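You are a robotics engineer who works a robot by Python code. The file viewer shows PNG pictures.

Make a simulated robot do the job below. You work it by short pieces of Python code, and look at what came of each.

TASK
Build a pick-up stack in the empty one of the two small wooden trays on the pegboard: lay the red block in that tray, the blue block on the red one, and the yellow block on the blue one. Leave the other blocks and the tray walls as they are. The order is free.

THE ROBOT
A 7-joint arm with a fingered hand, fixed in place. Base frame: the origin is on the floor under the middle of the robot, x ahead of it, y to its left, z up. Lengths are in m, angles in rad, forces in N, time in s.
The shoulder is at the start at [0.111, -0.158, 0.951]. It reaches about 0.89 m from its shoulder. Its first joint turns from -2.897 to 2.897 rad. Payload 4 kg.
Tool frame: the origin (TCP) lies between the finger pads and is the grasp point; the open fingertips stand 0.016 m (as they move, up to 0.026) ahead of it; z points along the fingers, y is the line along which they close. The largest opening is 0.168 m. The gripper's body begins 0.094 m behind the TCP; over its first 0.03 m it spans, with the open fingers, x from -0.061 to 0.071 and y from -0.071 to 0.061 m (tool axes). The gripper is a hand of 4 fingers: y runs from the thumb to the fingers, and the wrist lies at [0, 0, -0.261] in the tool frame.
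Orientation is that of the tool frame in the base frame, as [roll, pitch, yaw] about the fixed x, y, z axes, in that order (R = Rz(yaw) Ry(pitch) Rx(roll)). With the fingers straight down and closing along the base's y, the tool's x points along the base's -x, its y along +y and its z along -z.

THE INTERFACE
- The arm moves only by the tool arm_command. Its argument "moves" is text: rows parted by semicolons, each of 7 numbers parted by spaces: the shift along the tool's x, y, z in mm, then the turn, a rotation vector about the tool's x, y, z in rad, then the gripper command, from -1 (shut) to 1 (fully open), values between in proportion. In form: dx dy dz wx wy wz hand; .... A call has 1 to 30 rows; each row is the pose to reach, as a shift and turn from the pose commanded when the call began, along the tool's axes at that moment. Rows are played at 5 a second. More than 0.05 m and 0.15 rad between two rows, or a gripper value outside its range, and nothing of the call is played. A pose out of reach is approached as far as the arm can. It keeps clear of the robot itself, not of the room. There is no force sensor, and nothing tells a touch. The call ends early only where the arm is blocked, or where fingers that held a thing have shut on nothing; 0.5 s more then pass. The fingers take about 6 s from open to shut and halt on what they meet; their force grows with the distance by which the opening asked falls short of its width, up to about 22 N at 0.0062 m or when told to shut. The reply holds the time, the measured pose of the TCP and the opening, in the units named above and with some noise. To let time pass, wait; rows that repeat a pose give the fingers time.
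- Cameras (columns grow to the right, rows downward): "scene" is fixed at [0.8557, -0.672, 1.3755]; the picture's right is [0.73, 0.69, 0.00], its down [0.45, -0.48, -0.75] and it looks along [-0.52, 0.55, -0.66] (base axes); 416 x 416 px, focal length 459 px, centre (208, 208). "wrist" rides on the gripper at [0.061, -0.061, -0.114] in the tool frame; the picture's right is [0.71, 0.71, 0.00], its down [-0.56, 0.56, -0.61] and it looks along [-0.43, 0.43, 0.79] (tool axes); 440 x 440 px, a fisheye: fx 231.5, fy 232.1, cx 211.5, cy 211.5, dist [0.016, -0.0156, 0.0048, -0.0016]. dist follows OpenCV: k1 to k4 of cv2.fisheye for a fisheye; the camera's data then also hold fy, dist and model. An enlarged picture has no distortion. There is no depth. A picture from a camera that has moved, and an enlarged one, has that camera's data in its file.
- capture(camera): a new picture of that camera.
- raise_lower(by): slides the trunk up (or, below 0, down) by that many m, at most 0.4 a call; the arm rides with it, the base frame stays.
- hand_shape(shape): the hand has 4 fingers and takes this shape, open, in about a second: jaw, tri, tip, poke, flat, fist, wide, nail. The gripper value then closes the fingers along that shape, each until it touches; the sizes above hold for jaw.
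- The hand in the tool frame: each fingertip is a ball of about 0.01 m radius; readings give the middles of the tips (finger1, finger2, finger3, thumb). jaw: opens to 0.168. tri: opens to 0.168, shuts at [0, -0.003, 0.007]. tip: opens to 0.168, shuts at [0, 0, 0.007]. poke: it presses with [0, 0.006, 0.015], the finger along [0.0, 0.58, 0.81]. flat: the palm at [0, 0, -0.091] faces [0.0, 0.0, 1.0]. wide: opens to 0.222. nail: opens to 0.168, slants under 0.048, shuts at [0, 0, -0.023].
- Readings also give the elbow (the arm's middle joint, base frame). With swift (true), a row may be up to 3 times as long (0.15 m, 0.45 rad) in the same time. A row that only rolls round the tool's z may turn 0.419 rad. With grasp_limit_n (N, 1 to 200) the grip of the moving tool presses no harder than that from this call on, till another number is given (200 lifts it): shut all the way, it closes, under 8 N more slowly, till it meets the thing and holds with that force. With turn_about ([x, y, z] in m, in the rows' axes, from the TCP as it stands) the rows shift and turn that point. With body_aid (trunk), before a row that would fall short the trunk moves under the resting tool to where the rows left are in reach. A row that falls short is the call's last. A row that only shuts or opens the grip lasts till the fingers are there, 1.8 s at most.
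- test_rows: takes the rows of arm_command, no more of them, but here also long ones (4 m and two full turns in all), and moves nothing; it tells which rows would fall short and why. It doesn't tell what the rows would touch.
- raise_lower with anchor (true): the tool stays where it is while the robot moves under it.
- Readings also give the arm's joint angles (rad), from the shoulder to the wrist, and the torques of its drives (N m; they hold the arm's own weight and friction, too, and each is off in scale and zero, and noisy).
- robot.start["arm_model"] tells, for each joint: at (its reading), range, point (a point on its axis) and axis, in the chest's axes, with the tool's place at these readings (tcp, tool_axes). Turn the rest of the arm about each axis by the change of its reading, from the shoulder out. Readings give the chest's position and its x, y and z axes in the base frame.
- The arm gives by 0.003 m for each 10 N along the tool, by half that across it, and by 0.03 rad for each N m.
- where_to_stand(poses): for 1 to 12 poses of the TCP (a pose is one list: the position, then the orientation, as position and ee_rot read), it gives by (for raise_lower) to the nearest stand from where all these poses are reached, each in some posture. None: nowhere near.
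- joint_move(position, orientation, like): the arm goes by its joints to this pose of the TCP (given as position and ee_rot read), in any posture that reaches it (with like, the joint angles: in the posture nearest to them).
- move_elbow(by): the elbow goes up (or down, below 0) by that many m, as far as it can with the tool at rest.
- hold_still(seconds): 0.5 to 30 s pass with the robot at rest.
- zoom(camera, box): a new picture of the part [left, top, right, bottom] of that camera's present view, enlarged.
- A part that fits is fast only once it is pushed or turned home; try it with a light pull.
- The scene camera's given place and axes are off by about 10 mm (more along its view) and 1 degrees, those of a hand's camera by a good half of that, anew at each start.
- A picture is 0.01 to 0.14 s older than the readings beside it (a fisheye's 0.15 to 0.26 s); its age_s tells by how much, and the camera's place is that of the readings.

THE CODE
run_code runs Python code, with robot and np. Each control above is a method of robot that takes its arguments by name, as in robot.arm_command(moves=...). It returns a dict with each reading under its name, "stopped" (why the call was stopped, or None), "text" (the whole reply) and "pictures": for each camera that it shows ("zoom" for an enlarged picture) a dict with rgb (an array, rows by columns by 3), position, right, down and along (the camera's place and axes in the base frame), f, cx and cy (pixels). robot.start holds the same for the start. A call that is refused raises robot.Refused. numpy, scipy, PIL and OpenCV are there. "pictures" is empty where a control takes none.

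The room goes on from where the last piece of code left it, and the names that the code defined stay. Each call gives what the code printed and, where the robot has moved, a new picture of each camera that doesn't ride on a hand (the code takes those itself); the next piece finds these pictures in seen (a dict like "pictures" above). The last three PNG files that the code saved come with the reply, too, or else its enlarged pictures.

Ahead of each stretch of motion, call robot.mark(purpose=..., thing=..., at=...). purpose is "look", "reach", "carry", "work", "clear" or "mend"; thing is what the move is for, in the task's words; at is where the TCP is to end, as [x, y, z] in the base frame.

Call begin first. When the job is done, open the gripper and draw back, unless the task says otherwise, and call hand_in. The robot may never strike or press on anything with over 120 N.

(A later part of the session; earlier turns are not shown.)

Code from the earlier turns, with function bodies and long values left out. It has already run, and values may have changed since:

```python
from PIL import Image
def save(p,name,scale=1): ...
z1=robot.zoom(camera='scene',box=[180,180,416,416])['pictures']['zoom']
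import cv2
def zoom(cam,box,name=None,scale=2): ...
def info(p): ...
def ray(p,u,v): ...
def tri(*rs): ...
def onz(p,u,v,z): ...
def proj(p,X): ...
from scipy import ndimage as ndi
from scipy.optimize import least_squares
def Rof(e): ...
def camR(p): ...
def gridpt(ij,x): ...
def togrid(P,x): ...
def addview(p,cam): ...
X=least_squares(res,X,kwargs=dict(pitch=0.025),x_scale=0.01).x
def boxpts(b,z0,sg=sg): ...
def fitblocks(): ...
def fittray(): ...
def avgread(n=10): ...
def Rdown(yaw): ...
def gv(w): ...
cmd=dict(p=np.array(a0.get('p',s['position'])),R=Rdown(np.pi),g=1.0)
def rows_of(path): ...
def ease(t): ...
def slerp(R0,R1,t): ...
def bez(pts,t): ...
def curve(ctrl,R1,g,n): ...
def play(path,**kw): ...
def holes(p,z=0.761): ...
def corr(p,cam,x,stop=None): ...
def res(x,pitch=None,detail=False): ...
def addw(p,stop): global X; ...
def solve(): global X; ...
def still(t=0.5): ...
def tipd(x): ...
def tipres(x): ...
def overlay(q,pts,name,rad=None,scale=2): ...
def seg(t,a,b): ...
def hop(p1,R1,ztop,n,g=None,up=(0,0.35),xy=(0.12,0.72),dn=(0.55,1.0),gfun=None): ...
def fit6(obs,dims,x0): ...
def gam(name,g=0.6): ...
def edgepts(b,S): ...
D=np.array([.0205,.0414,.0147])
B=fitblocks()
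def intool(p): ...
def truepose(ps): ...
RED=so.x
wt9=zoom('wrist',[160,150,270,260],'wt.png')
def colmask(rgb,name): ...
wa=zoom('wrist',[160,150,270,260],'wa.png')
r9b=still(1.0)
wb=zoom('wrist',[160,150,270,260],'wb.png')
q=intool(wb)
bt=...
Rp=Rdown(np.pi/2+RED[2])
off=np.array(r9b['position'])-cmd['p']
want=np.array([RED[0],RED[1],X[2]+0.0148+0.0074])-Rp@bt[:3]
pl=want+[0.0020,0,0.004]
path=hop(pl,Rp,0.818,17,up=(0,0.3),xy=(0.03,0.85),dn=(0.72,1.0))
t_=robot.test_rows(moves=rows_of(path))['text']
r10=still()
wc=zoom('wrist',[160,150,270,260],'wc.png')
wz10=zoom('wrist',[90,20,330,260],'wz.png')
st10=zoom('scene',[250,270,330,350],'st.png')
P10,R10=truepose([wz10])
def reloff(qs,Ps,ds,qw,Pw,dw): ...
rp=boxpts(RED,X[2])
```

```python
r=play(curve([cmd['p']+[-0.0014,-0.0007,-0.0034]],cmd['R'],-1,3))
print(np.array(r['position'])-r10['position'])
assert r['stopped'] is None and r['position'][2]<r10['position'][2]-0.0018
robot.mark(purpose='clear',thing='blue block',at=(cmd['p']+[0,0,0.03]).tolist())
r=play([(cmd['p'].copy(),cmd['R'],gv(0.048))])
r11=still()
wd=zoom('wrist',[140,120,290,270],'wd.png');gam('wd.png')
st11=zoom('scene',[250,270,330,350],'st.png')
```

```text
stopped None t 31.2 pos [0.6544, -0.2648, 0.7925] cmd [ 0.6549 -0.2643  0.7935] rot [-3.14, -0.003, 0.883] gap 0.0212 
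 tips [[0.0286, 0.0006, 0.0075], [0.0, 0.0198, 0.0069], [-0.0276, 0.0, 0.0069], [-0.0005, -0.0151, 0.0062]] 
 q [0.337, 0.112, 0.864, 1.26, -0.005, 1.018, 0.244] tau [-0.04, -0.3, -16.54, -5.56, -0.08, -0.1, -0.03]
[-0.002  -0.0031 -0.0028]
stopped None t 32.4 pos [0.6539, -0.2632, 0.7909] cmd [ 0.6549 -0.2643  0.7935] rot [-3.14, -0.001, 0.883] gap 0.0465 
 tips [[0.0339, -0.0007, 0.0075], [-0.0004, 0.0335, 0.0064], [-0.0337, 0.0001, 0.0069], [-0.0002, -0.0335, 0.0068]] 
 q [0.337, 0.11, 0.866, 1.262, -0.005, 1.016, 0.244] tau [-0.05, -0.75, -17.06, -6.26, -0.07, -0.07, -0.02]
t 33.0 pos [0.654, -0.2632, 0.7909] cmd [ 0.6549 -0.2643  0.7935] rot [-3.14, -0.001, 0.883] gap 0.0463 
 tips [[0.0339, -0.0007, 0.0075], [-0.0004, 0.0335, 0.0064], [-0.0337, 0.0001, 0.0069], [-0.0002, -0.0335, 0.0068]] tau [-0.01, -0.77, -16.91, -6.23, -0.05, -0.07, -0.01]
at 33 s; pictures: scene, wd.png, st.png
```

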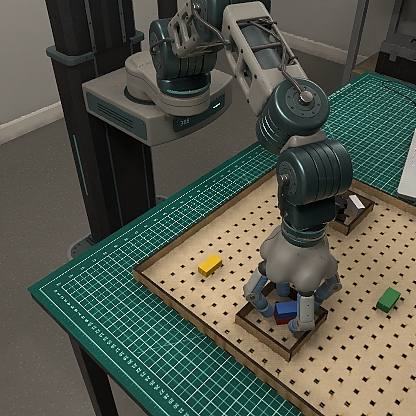

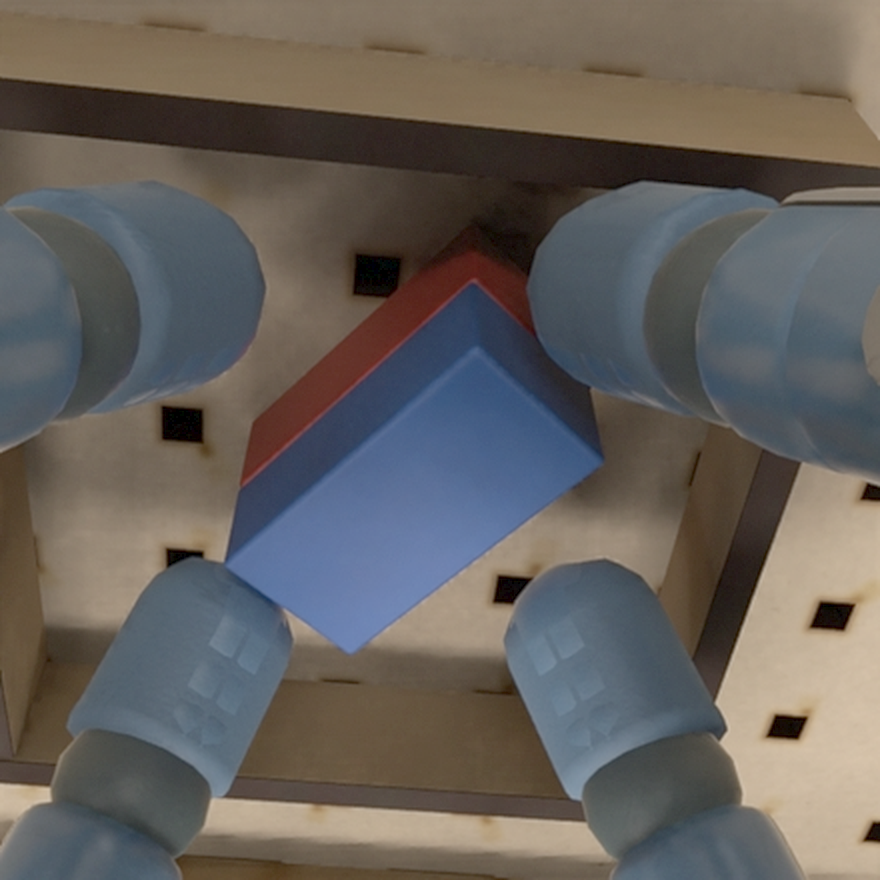

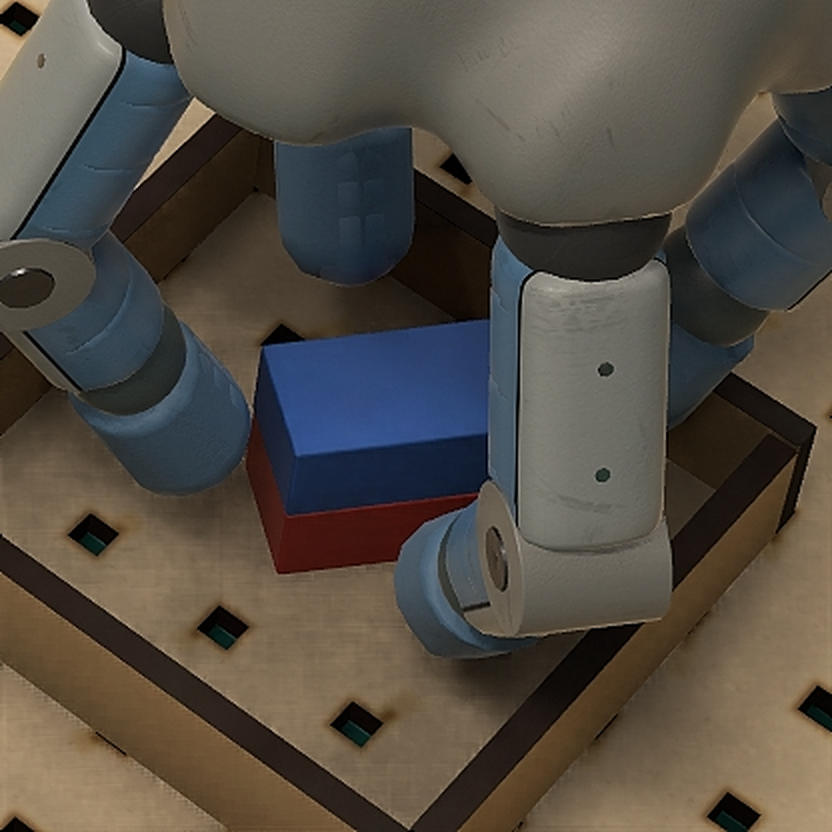

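```python
tgt=np.array([B['yellow'][0]+0.0010,B['yellow'][1]+0.0002,0.7786])
path=hop(tgt,Rdown(np.pi/2+0.007),0.834,19,up=(0,0.32),xy=(0.21,0.80),dn=(0.62,1.0),gfun=lambda t:gv(0.048) if t<0.12 else gv(0.057))
for p_,R_,g_ in path: print(p_,round(g_,3))
t_=robot.test_rows(moves=rows_of(path))['text'];print(t_)
assert 'every row is in reach' in t_
robot.mark(purpose='reach',thing='yellow block',at=tgt.tolist())
r=play(path)
r12=still()
we=zoom('wrist',[130,120,290,280],'we.png')
st12=zoom('scene',[170,215,250,295],'st.png')
sst=zoom('scene',[228,268,332,372],'sst.png')
wz12=zoom('wrist',[90,60,330,300])
P12,R12=truepose([wz12,we])
```

```text
[ 0.6549 -0.2643  0.7965] -0.429
[ 0.6549 -0.2643  0.8038] -0.429
[ 0.6549 -0.2643  0.8134] -0.321
[ 0.6549 -0.2643  0.823 ] -0.321
[ 0.6511 -0.2644  0.8306] -0.321
[ 0.6409 -0.2647  0.834 ] -0.321
[ 0.6257 -0.2652  0.834 ] -0.321
[ 0.6068 -0.2658  0.834 ] -0.321
[ 0.5857 -0.2665  0.834 ] -0.321
[ 0.5637 -0.2671  0.834 ] -0.321
[ 0.5423 -0.2678  0.834 ] -0.321
[ 0.5229 -0.2684  0.8338] -0.321
[ 0.5069 -0.2689  0.8298] -0.321
[ 0.4956 -0.2693  0.8215] -0.321
[ 0.4905 -0.2694  0.8108] -0.321
[ 0.4904 -0.2694  0.7993] -0.321
[ 0.4904 -0.2694  0.789 ] -0.321
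[ 0.4904 -0.2694  0.7815] -0.321
[ 0.4904 -0.2694  0.7786] -0.321
every row is in reach
fingertips at the last pose, as now bent (base frame): [[0.489, -0.235, 0.77], [0.523, -0.269, 0.77], [0.49, -0.303, 0.77], [0.456, -0.269, 0.77]]
stopped None t 37.1 pos [0.4886, -0.2694, 0.7772] cmd [ 0.4904 -0.2694  0.7786] rot [3.139, -0.002, 1.578] gap 0.0542 
 tips [[0.0375, -0.0007, 0.0077], [0.0001, 0.0377, 0.0068], [-0.0377, 0.0004, 0.0065], [-0.0002, -0.0372, 0.0075]] 
 q [0.503, 0.089, 0.449, 2.079, -0.003, 0.614, -0.597] tau [-0.67, -0.8, -11.81, -4.08, -0.02, -0.09, 0.01]
t 37.6 pos [0.4886, -0.2691, 0.7771] cmd [ 0.4904 -0.2694  0.7786] rot [3.139, -0.002, 1.578] gap 0.0571 
 tips [[0.0375, -0.0007, 0.0077], [0.0001, 0.0377, 0.0068], [-0.0377, 0.0004, 0.0065], [0.0003, -0.0376, 0.0063]] tau [0.0, -0.61, -12.0, -4.13, -0.1, -0.12, 0.01]
n 38 rms 0.099 true TCP [ 0.4888 -0.2697  0.7789] [ 3.1409 -0.0007  1.5781]
at 38 s; pictures: scene, we.png, st.png, sst.png
```

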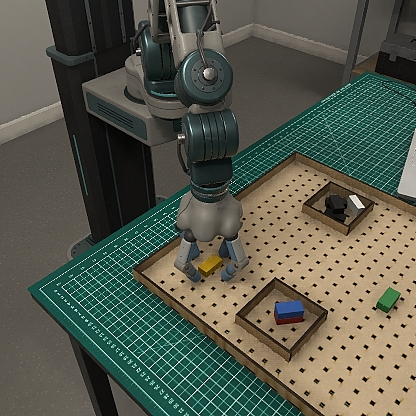

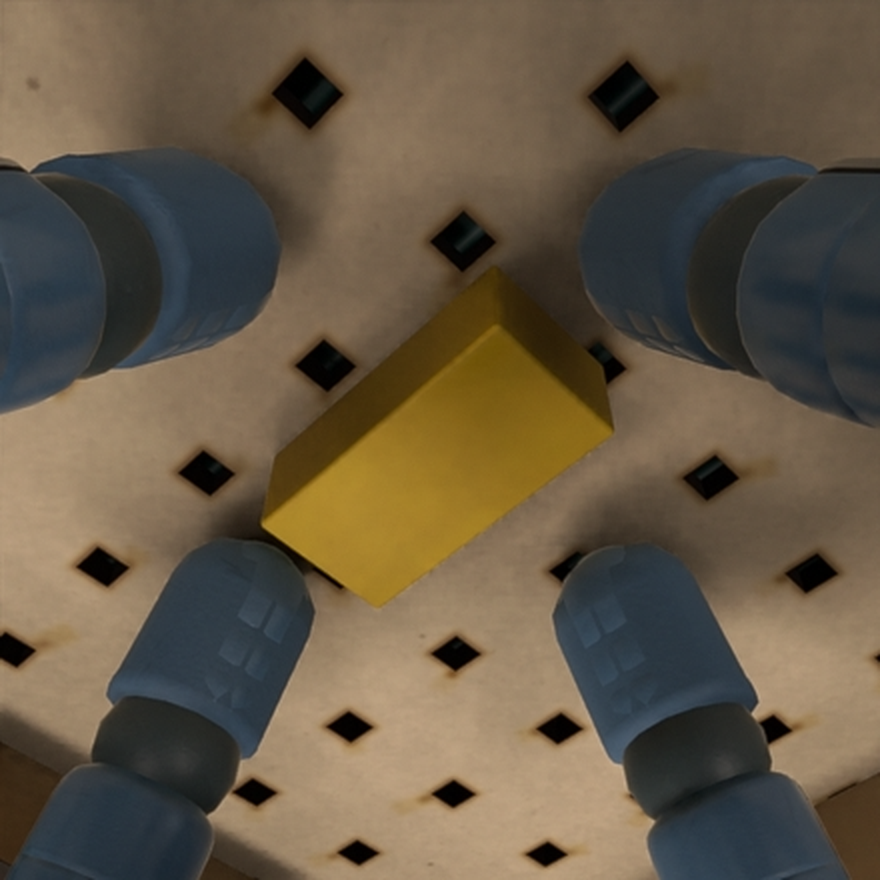

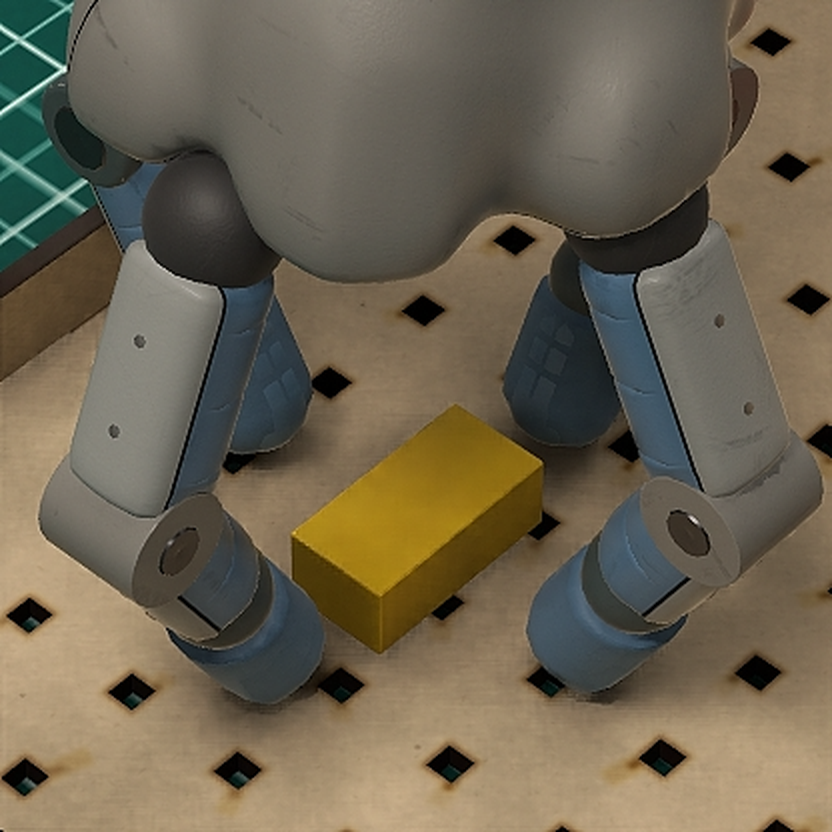

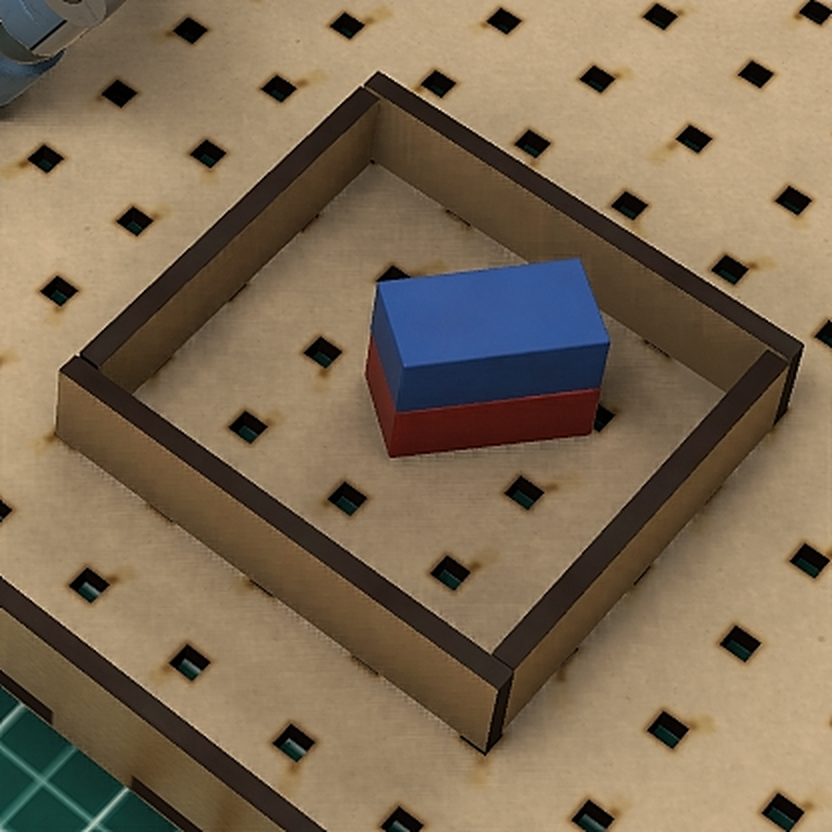

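```python
q=corr(sst,'scene',X)
c=np.array([(581,259),(610,342),(404,367),(378,282),(371,330),(396,413),(600,389)])/2
so=least_squares(lambda b:(proj(q,boxpts(b,X[2]+0.0148))-c).ravel(),[.656,-.264,-.7,.02,.04,.015]);BLU=so.x;print('blue',BLU,np.abs(so.fun).max())
r=play([(cmd['p'].copy(),cmd['R'],-1)],grasp_limit_n=4)
r13=still()
wf=zoom('wrist',[160,150,270,260],'wf.png');gam('wf.png')
st13=zoom('scene',[170,215,250,295],'st.png')
```

```text
blue [ 0.6545 -0.2638 -0.6843  0.0204  0.0415  0.0153] 0.36505235882628995
stopped None t 39.5 pos [0.4886, -0.2691, 0.777] cmd [ 0.4904 -0.2694  0.7786] rot [3.139, -0.002, 1.578] gap 0.023 
 tips [[0.0294, 0.0, 0.007], [-0.0004, 0.0196, 0.007], [-0.0291, -0.0008, 0.007], [0.0001, -0.0183, 0.0071]] 
 q [0.503, 0.089, 0.449, 2.079, -0.003, 0.613, -0.597] tau [0.15, -0.68, -11.6, -4.53, -0.1, -0.17, -0.03]
t 40.0 pos [0.4886, -0.2691, 0.777] cmd [ 0.4904 -0.2694  0.7786] rot [3.139, -0.002, 1.578] gap 0.0237 
 tips [[0.0294, 0.0, 0.007], [0.0002, 0.0195, 0.0063], [-0.0295, 0.0002, 0.0064], [0.0001, -0.0183, 0.0071]] tau [-0.14, -0.64, -11.91, -4.6, -0.05, -0.11, -0.02]
at 40 s; pictures: scene, wf.png, st.png
```

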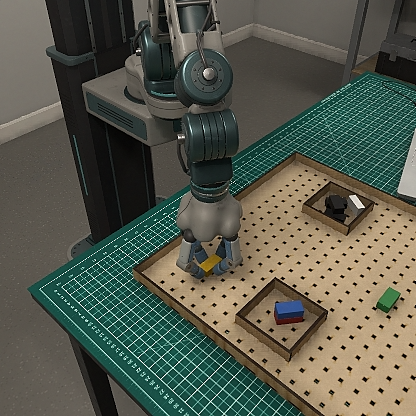

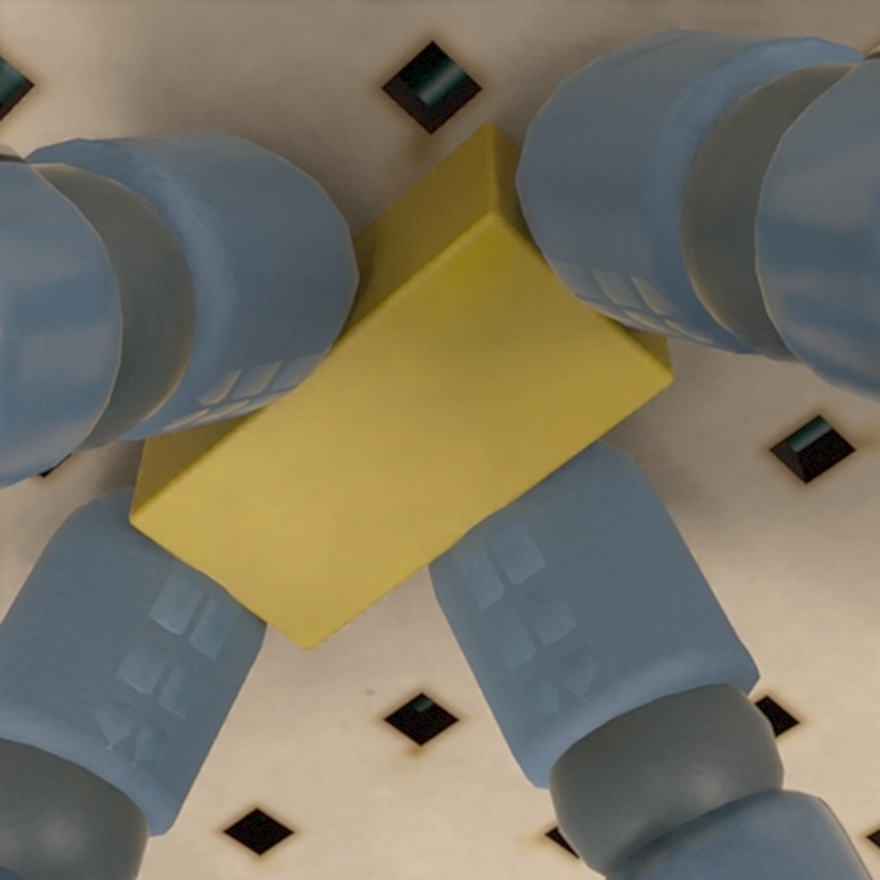

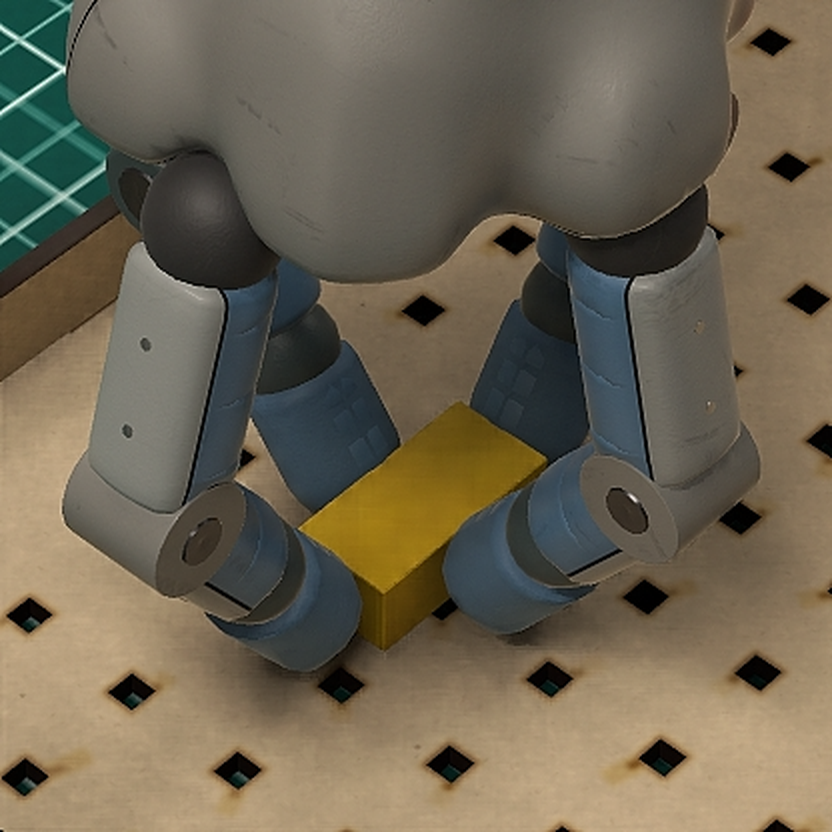

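```python
Rp=Rdown(np.pi/2+BLU[2]-0.002)
pl=np.array([0.6549,-0.2641,0.8125])
path=hop(pl,Rp,0.829,20,up=(0,0.38),xy=(0.12,0.87),dn=(0.75,1.0))
for p_,R_,g_ in path: print(p_)
t_=robot.test_rows(moves=rows_of(path))['text'];print(t_)
assert 'every row is in reach' in t_
robot.mark(purpose='carry',thing='yellow block',at=[0.6545,-0.2638,0.808])
r=play(path)
r14=still()
wg=zoom('wrist',[160,150,270,260],'wg.png');gam('wg.png')
wz14=zoom('wrist',[90,20,330,260])
st14=zoom('scene',[250,270,330,350],'st.png')
P14,R14=truepose([wz14])
```

```text
[ 0.4904 -0.2694  0.781 ]
[ 0.4904 -0.2694  0.7872]
[ 0.4911 -0.2694  0.796 ]
[ 0.4956 -0.2693  0.8058]
[ 0.5035 -0.269   0.8153]
[ 0.5143 -0.2687  0.8232]
[ 0.5273 -0.2682  0.8281]
[ 0.542  -0.2678  0.829 ]
[ 0.5579 -0.2673  0.829 ]
[ 0.5743 -0.2667  0.829 ]
[ 0.5906 -0.2662  0.829 ]
[ 0.6063 -0.2657  0.829 ]
[ 0.6207 -0.2652  0.829 ]
[ 0.6334 -0.2648  0.829 ]
[ 0.6436 -0.2645  0.829 ]
[ 0.6509 -0.2642  0.8273]
[ 0.6546 -0.2641  0.8232]
[ 0.6549 -0.2641  0.8183]
[ 0.6549 -0.2641  0.8142]
[ 0.6549 -0.2641  0.8125]
every row is in reach
fingertips at the last pose, as now bent (base frame): [[0.673, -0.241, 0.804], [0.669, -0.276, 0.805], [0.636, -0.286, 0.805], [0.641, -0.253, 0.804]]
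stopped None t 44.3 pos [0.6548, -0.2646, 0.8121] cmd [ 0.6549 -0.2641  0.8125] rot [-3.141, 0.001, 0.885] gap 0.0237 
 tips [[0.0294, 0.0, 0.007], [0.0002, 0.0195, 0.0063], [-0.0295, 0.0002, 0.0064], [0.0001, -0.0183, 0.0071]] 
 q [0.33, 0.117, 0.833, 1.25, 0.003, 1.061, 0.236] tau [-0.02, -0.58, -17.1, -6.39, -0.09, -0.16, -0.03]
t 44.8 pos [0.6548, -0.2645, 0.8122] cmd [ 0.6549 -0.2641  0.8125] rot [-3.141, 0.001, 0.885] gap 0.0237 
 tips [[0.0294, 0.0, 0.007], [0.0002, 0.0195, 0.0063], [-0.0295, 0.0002, 0.0064], [0.0001, -0.0183, 0.0071]] tau [0.01, -0.68, -16.99, -6.28, -0.03, -0.08, -0.02]
n 35 rms 0.059 true TCP [ 0.6539 -0.2641  0.813 ] [-3.1406  0.0022  0.8857]
at 45 s; pictures: scene, wg.png, st.png
```

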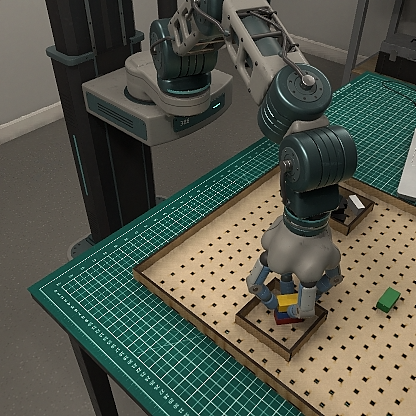

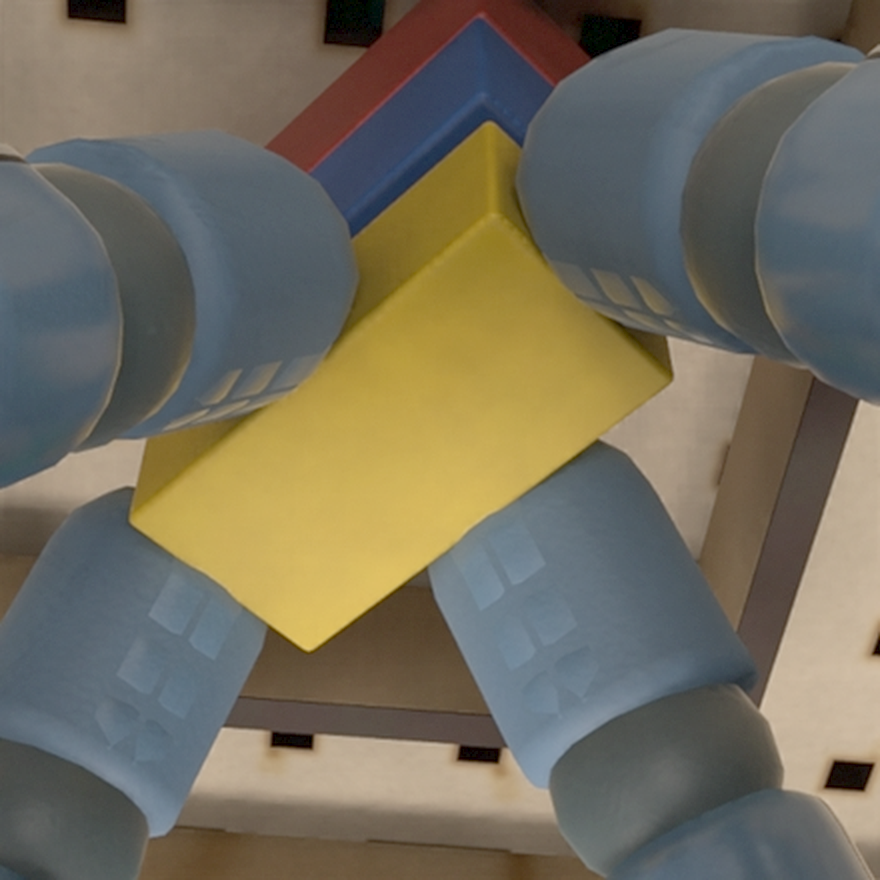

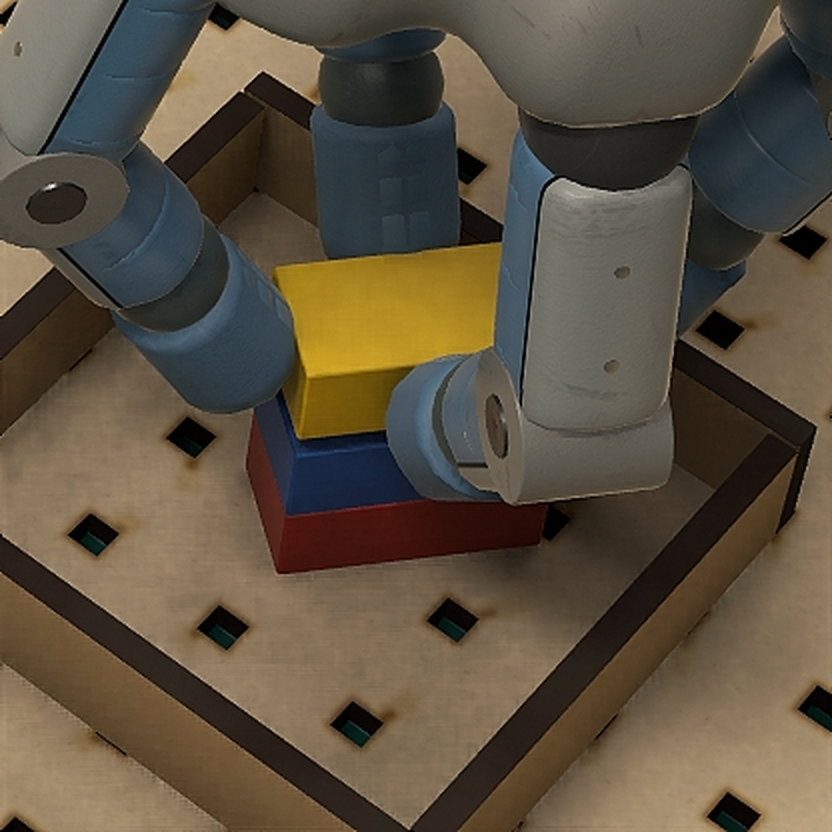

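```python
bp=boxpts(BLU,X[2]+0.0148)
d=reloff(corr(st14,'scene',X),bp[2],(2,-17),corr(wg,'wrist',X),bp[0],(4,28))
assert np.abs(d[:2]).max()<0.0015 and 0.003<d[2]<0.006
r=play(curve([cmd['p']+[-d[0]*0.5,-d[1]*0.5,-d[2]]],cmd['R'],-1,4))
print(np.array(r['position'])-r14['position'])
assert r['stopped'] is None and r['position'][2]<r14['position'][2]-0.0028
robot.mark(purpose='clear',thing='yellow block',at=[0.58,-0.264,0.93])
r=play([(cmd['p'].copy(),cmd['R'],gv(0.058))])
wh=zoom('wrist',[140,120,290,270],'wd.png');gam('wd.png')
st15=zoom('scene',[250,270,330,350],'st.png')
```

```text
offset mm [ 0.1843 -0.2692  4.5317] [ 0.4539  0.1475 -0.2515  0.0711]
stopped None t 46.1 pos [0.6531, -0.2626, 0.8081] cmd [ 0.6548 -0.264   0.808 ] rot [3.141, 0.001, 0.885] gap 0.0237 
 tips [[0.0283, 0.0006, 0.0069], [0.0002, 0.0195, 0.0063], [-0.0277, 0.0, 0.0063], [0.0001, -0.0183, 0.0071]] 
 q [0.328, 0.119, 0.834, 1.26, 0.002, 1.047, 0.236] tau [0.42, -0.43, -15.74, -5.55, -0.04, -0.01, -0.01]
[-0.0017  0.0019 -0.0041]
stopped None t 47.5 pos [0.6529, -0.2626, 0.8054] cmd [ 0.6548 -0.264   0.808 ] rot [-3.141, 0.001, 0.885] gap 0.0578 
 tips [[0.0392, -0.0004, 0.0076], [0.001, 0.0379, 0.0066], [-0.0395, 0.0005, 0.0074], [0.0, -0.0388, 0.0071]] 
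 q [0.328, 0.119, 0.836, 1.26, 0.003, 1.045, 0.236] tau [0.02, -0.69, -16.93, -6.34, -0.04, -0.09, -0.03]
at 47 s; pictures: scene, wd.png, st.png
```

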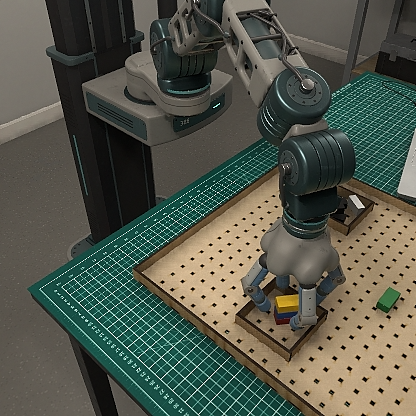

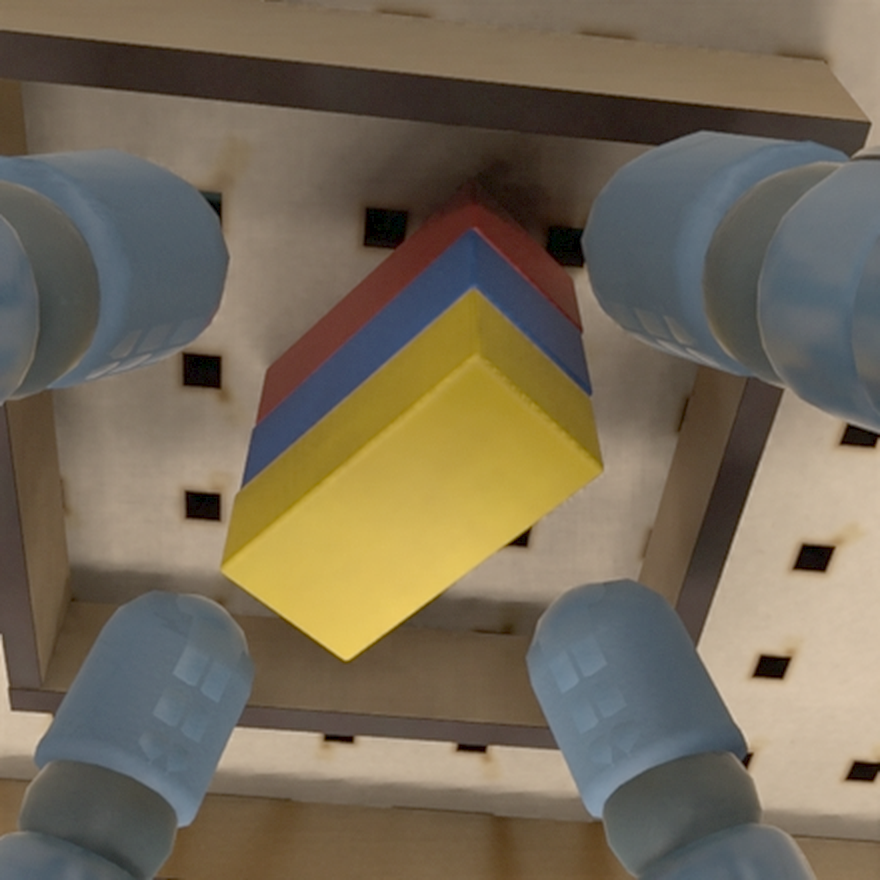

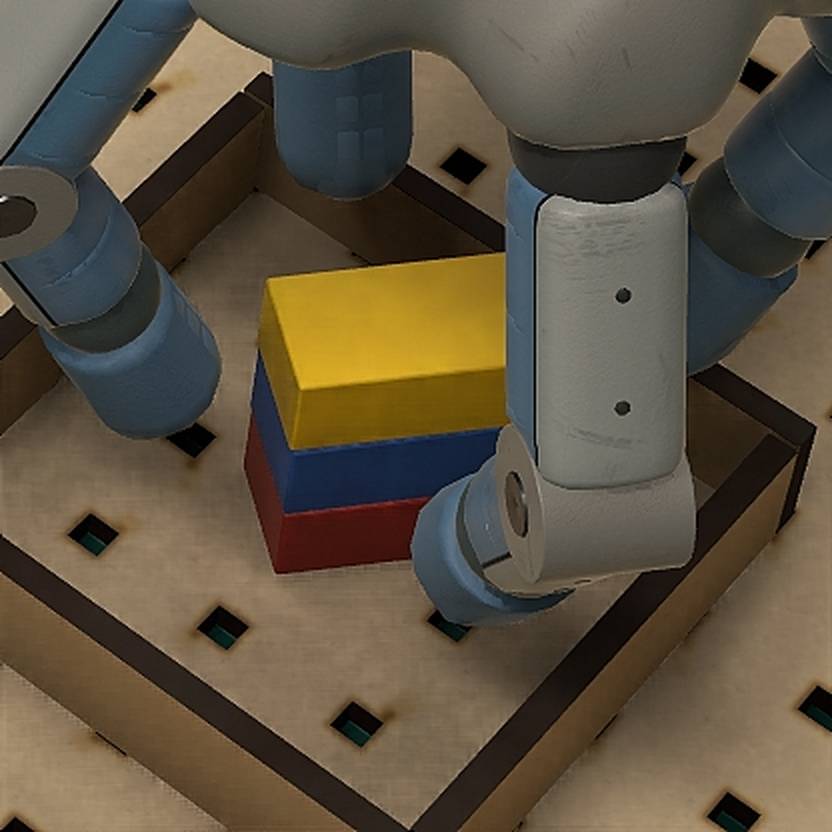

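```python
end=np.array([0.58,-0.264,0.93])
path=curve([cmd['p']+[0,0,0.05],cmd['p']+[0,0,0.11],end],cmd['R'],1.0,14)
t_=robot.test_rows(moves=rows_of(path))['text'];print(t_)
assert 'every row is in reach' in t_
r=play(path)
r16=still(1.0)
f1=zoom('scene',[228,268,332,372],'f1.png')
f2=zoom('scene',[180,180,416,416],'f2.png')
Image.fromarray(np.clip(np.abs(f2['rgb'].astype(float)-z1['rgb'])*2,0,255).astype('uint8')).resize((832,832)).save('f3.png')
```

```text
every row is in reach
fingertips at the last pose, as now bent (base frame): [[0.604, -0.234, 0.921], [0.609, -0.288, 0.921], [0.555, -0.294, 0.921], [0.549, -0.239, 0.921]]
stopped None t 50.7 pos [0.5784, -0.2644, 0.93] cmd [ 0.58  -0.264  0.93 ] rot [-3.141, 0.001, 0.885] gap 0.1672 
 tips [[0.0941, 0.0005, 0.0078], [-0.0005, 0.0938, 0.0065], [-0.0939, 0.0001, 0.0067], [0.0007, -0.0942, 0.0068]] 
 q [0.347, 0.171, 0.407, 1.524, 0.003, 1.211, 0.164] tau [0.09, -0.77, -13.01, -6.86, 0.04, 0.01, -0.06]
t 51.7 pos [0.5787, -0.2642, 0.93] cmd [ 0.58  -0.264  0.93 ] rot [-3.141, 0.001, 0.885] gap 0.1672 
 tips [[0.0941, 0.0005, 0.0078], [-0.0005, 0.0938, 0.0065], [-0.0939, 0.0001, 0.0067], [0.0007, -0.0942, 0.0068]] tau [0.0, -0.59, -13.36, -6.66, -0.07, -0.06, -0.01]
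at 52 s; pictures: scene, f1.png, f2.png, f3.png
```

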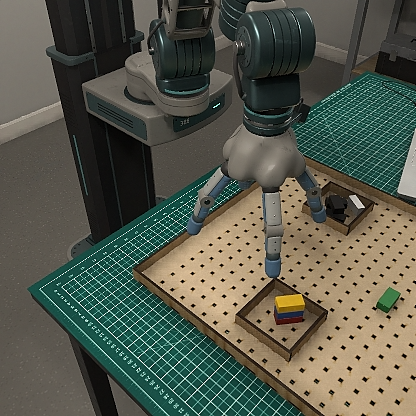

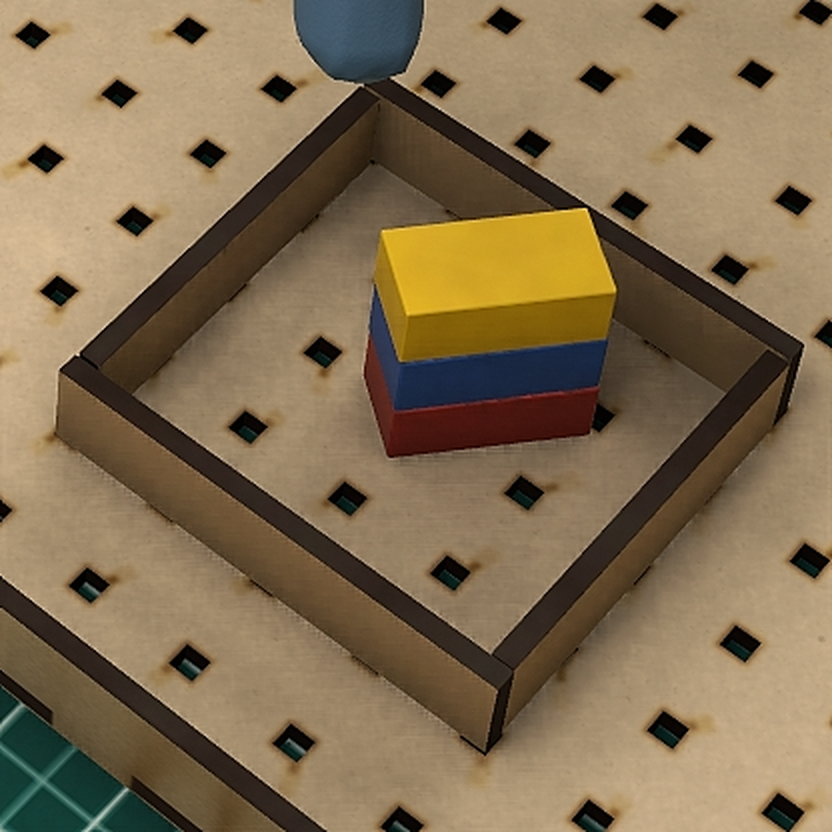

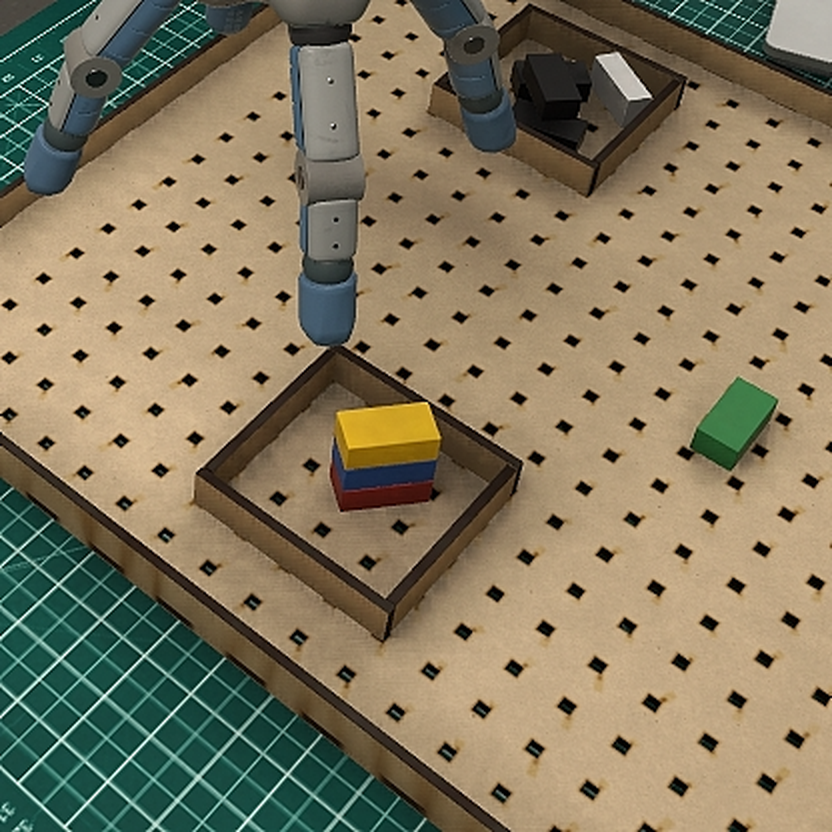

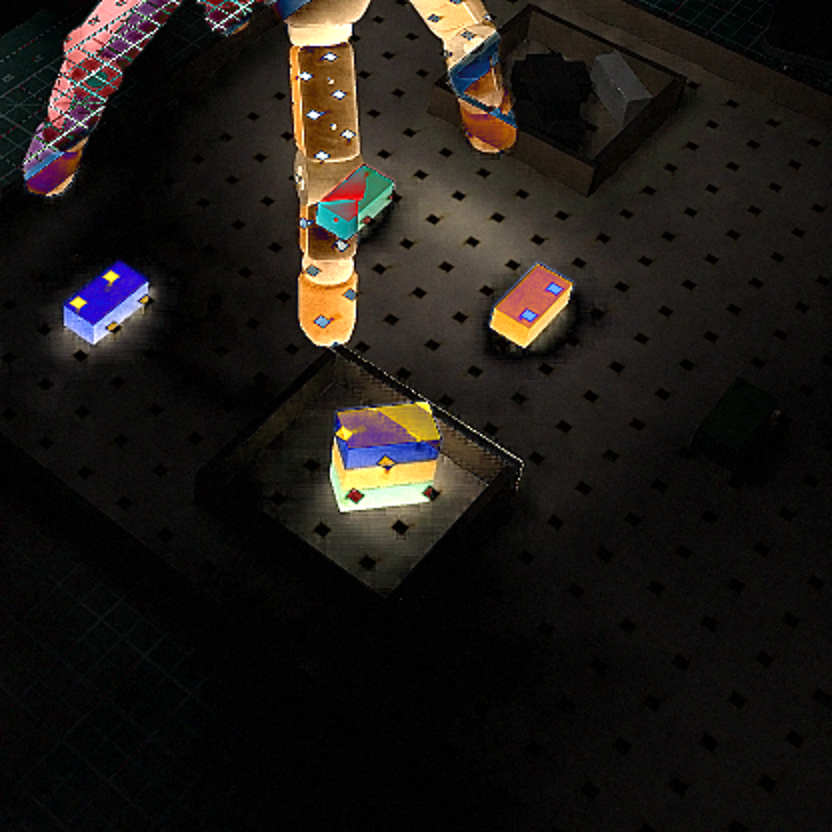

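Request:
hand_in()

```text
Handed in.
```

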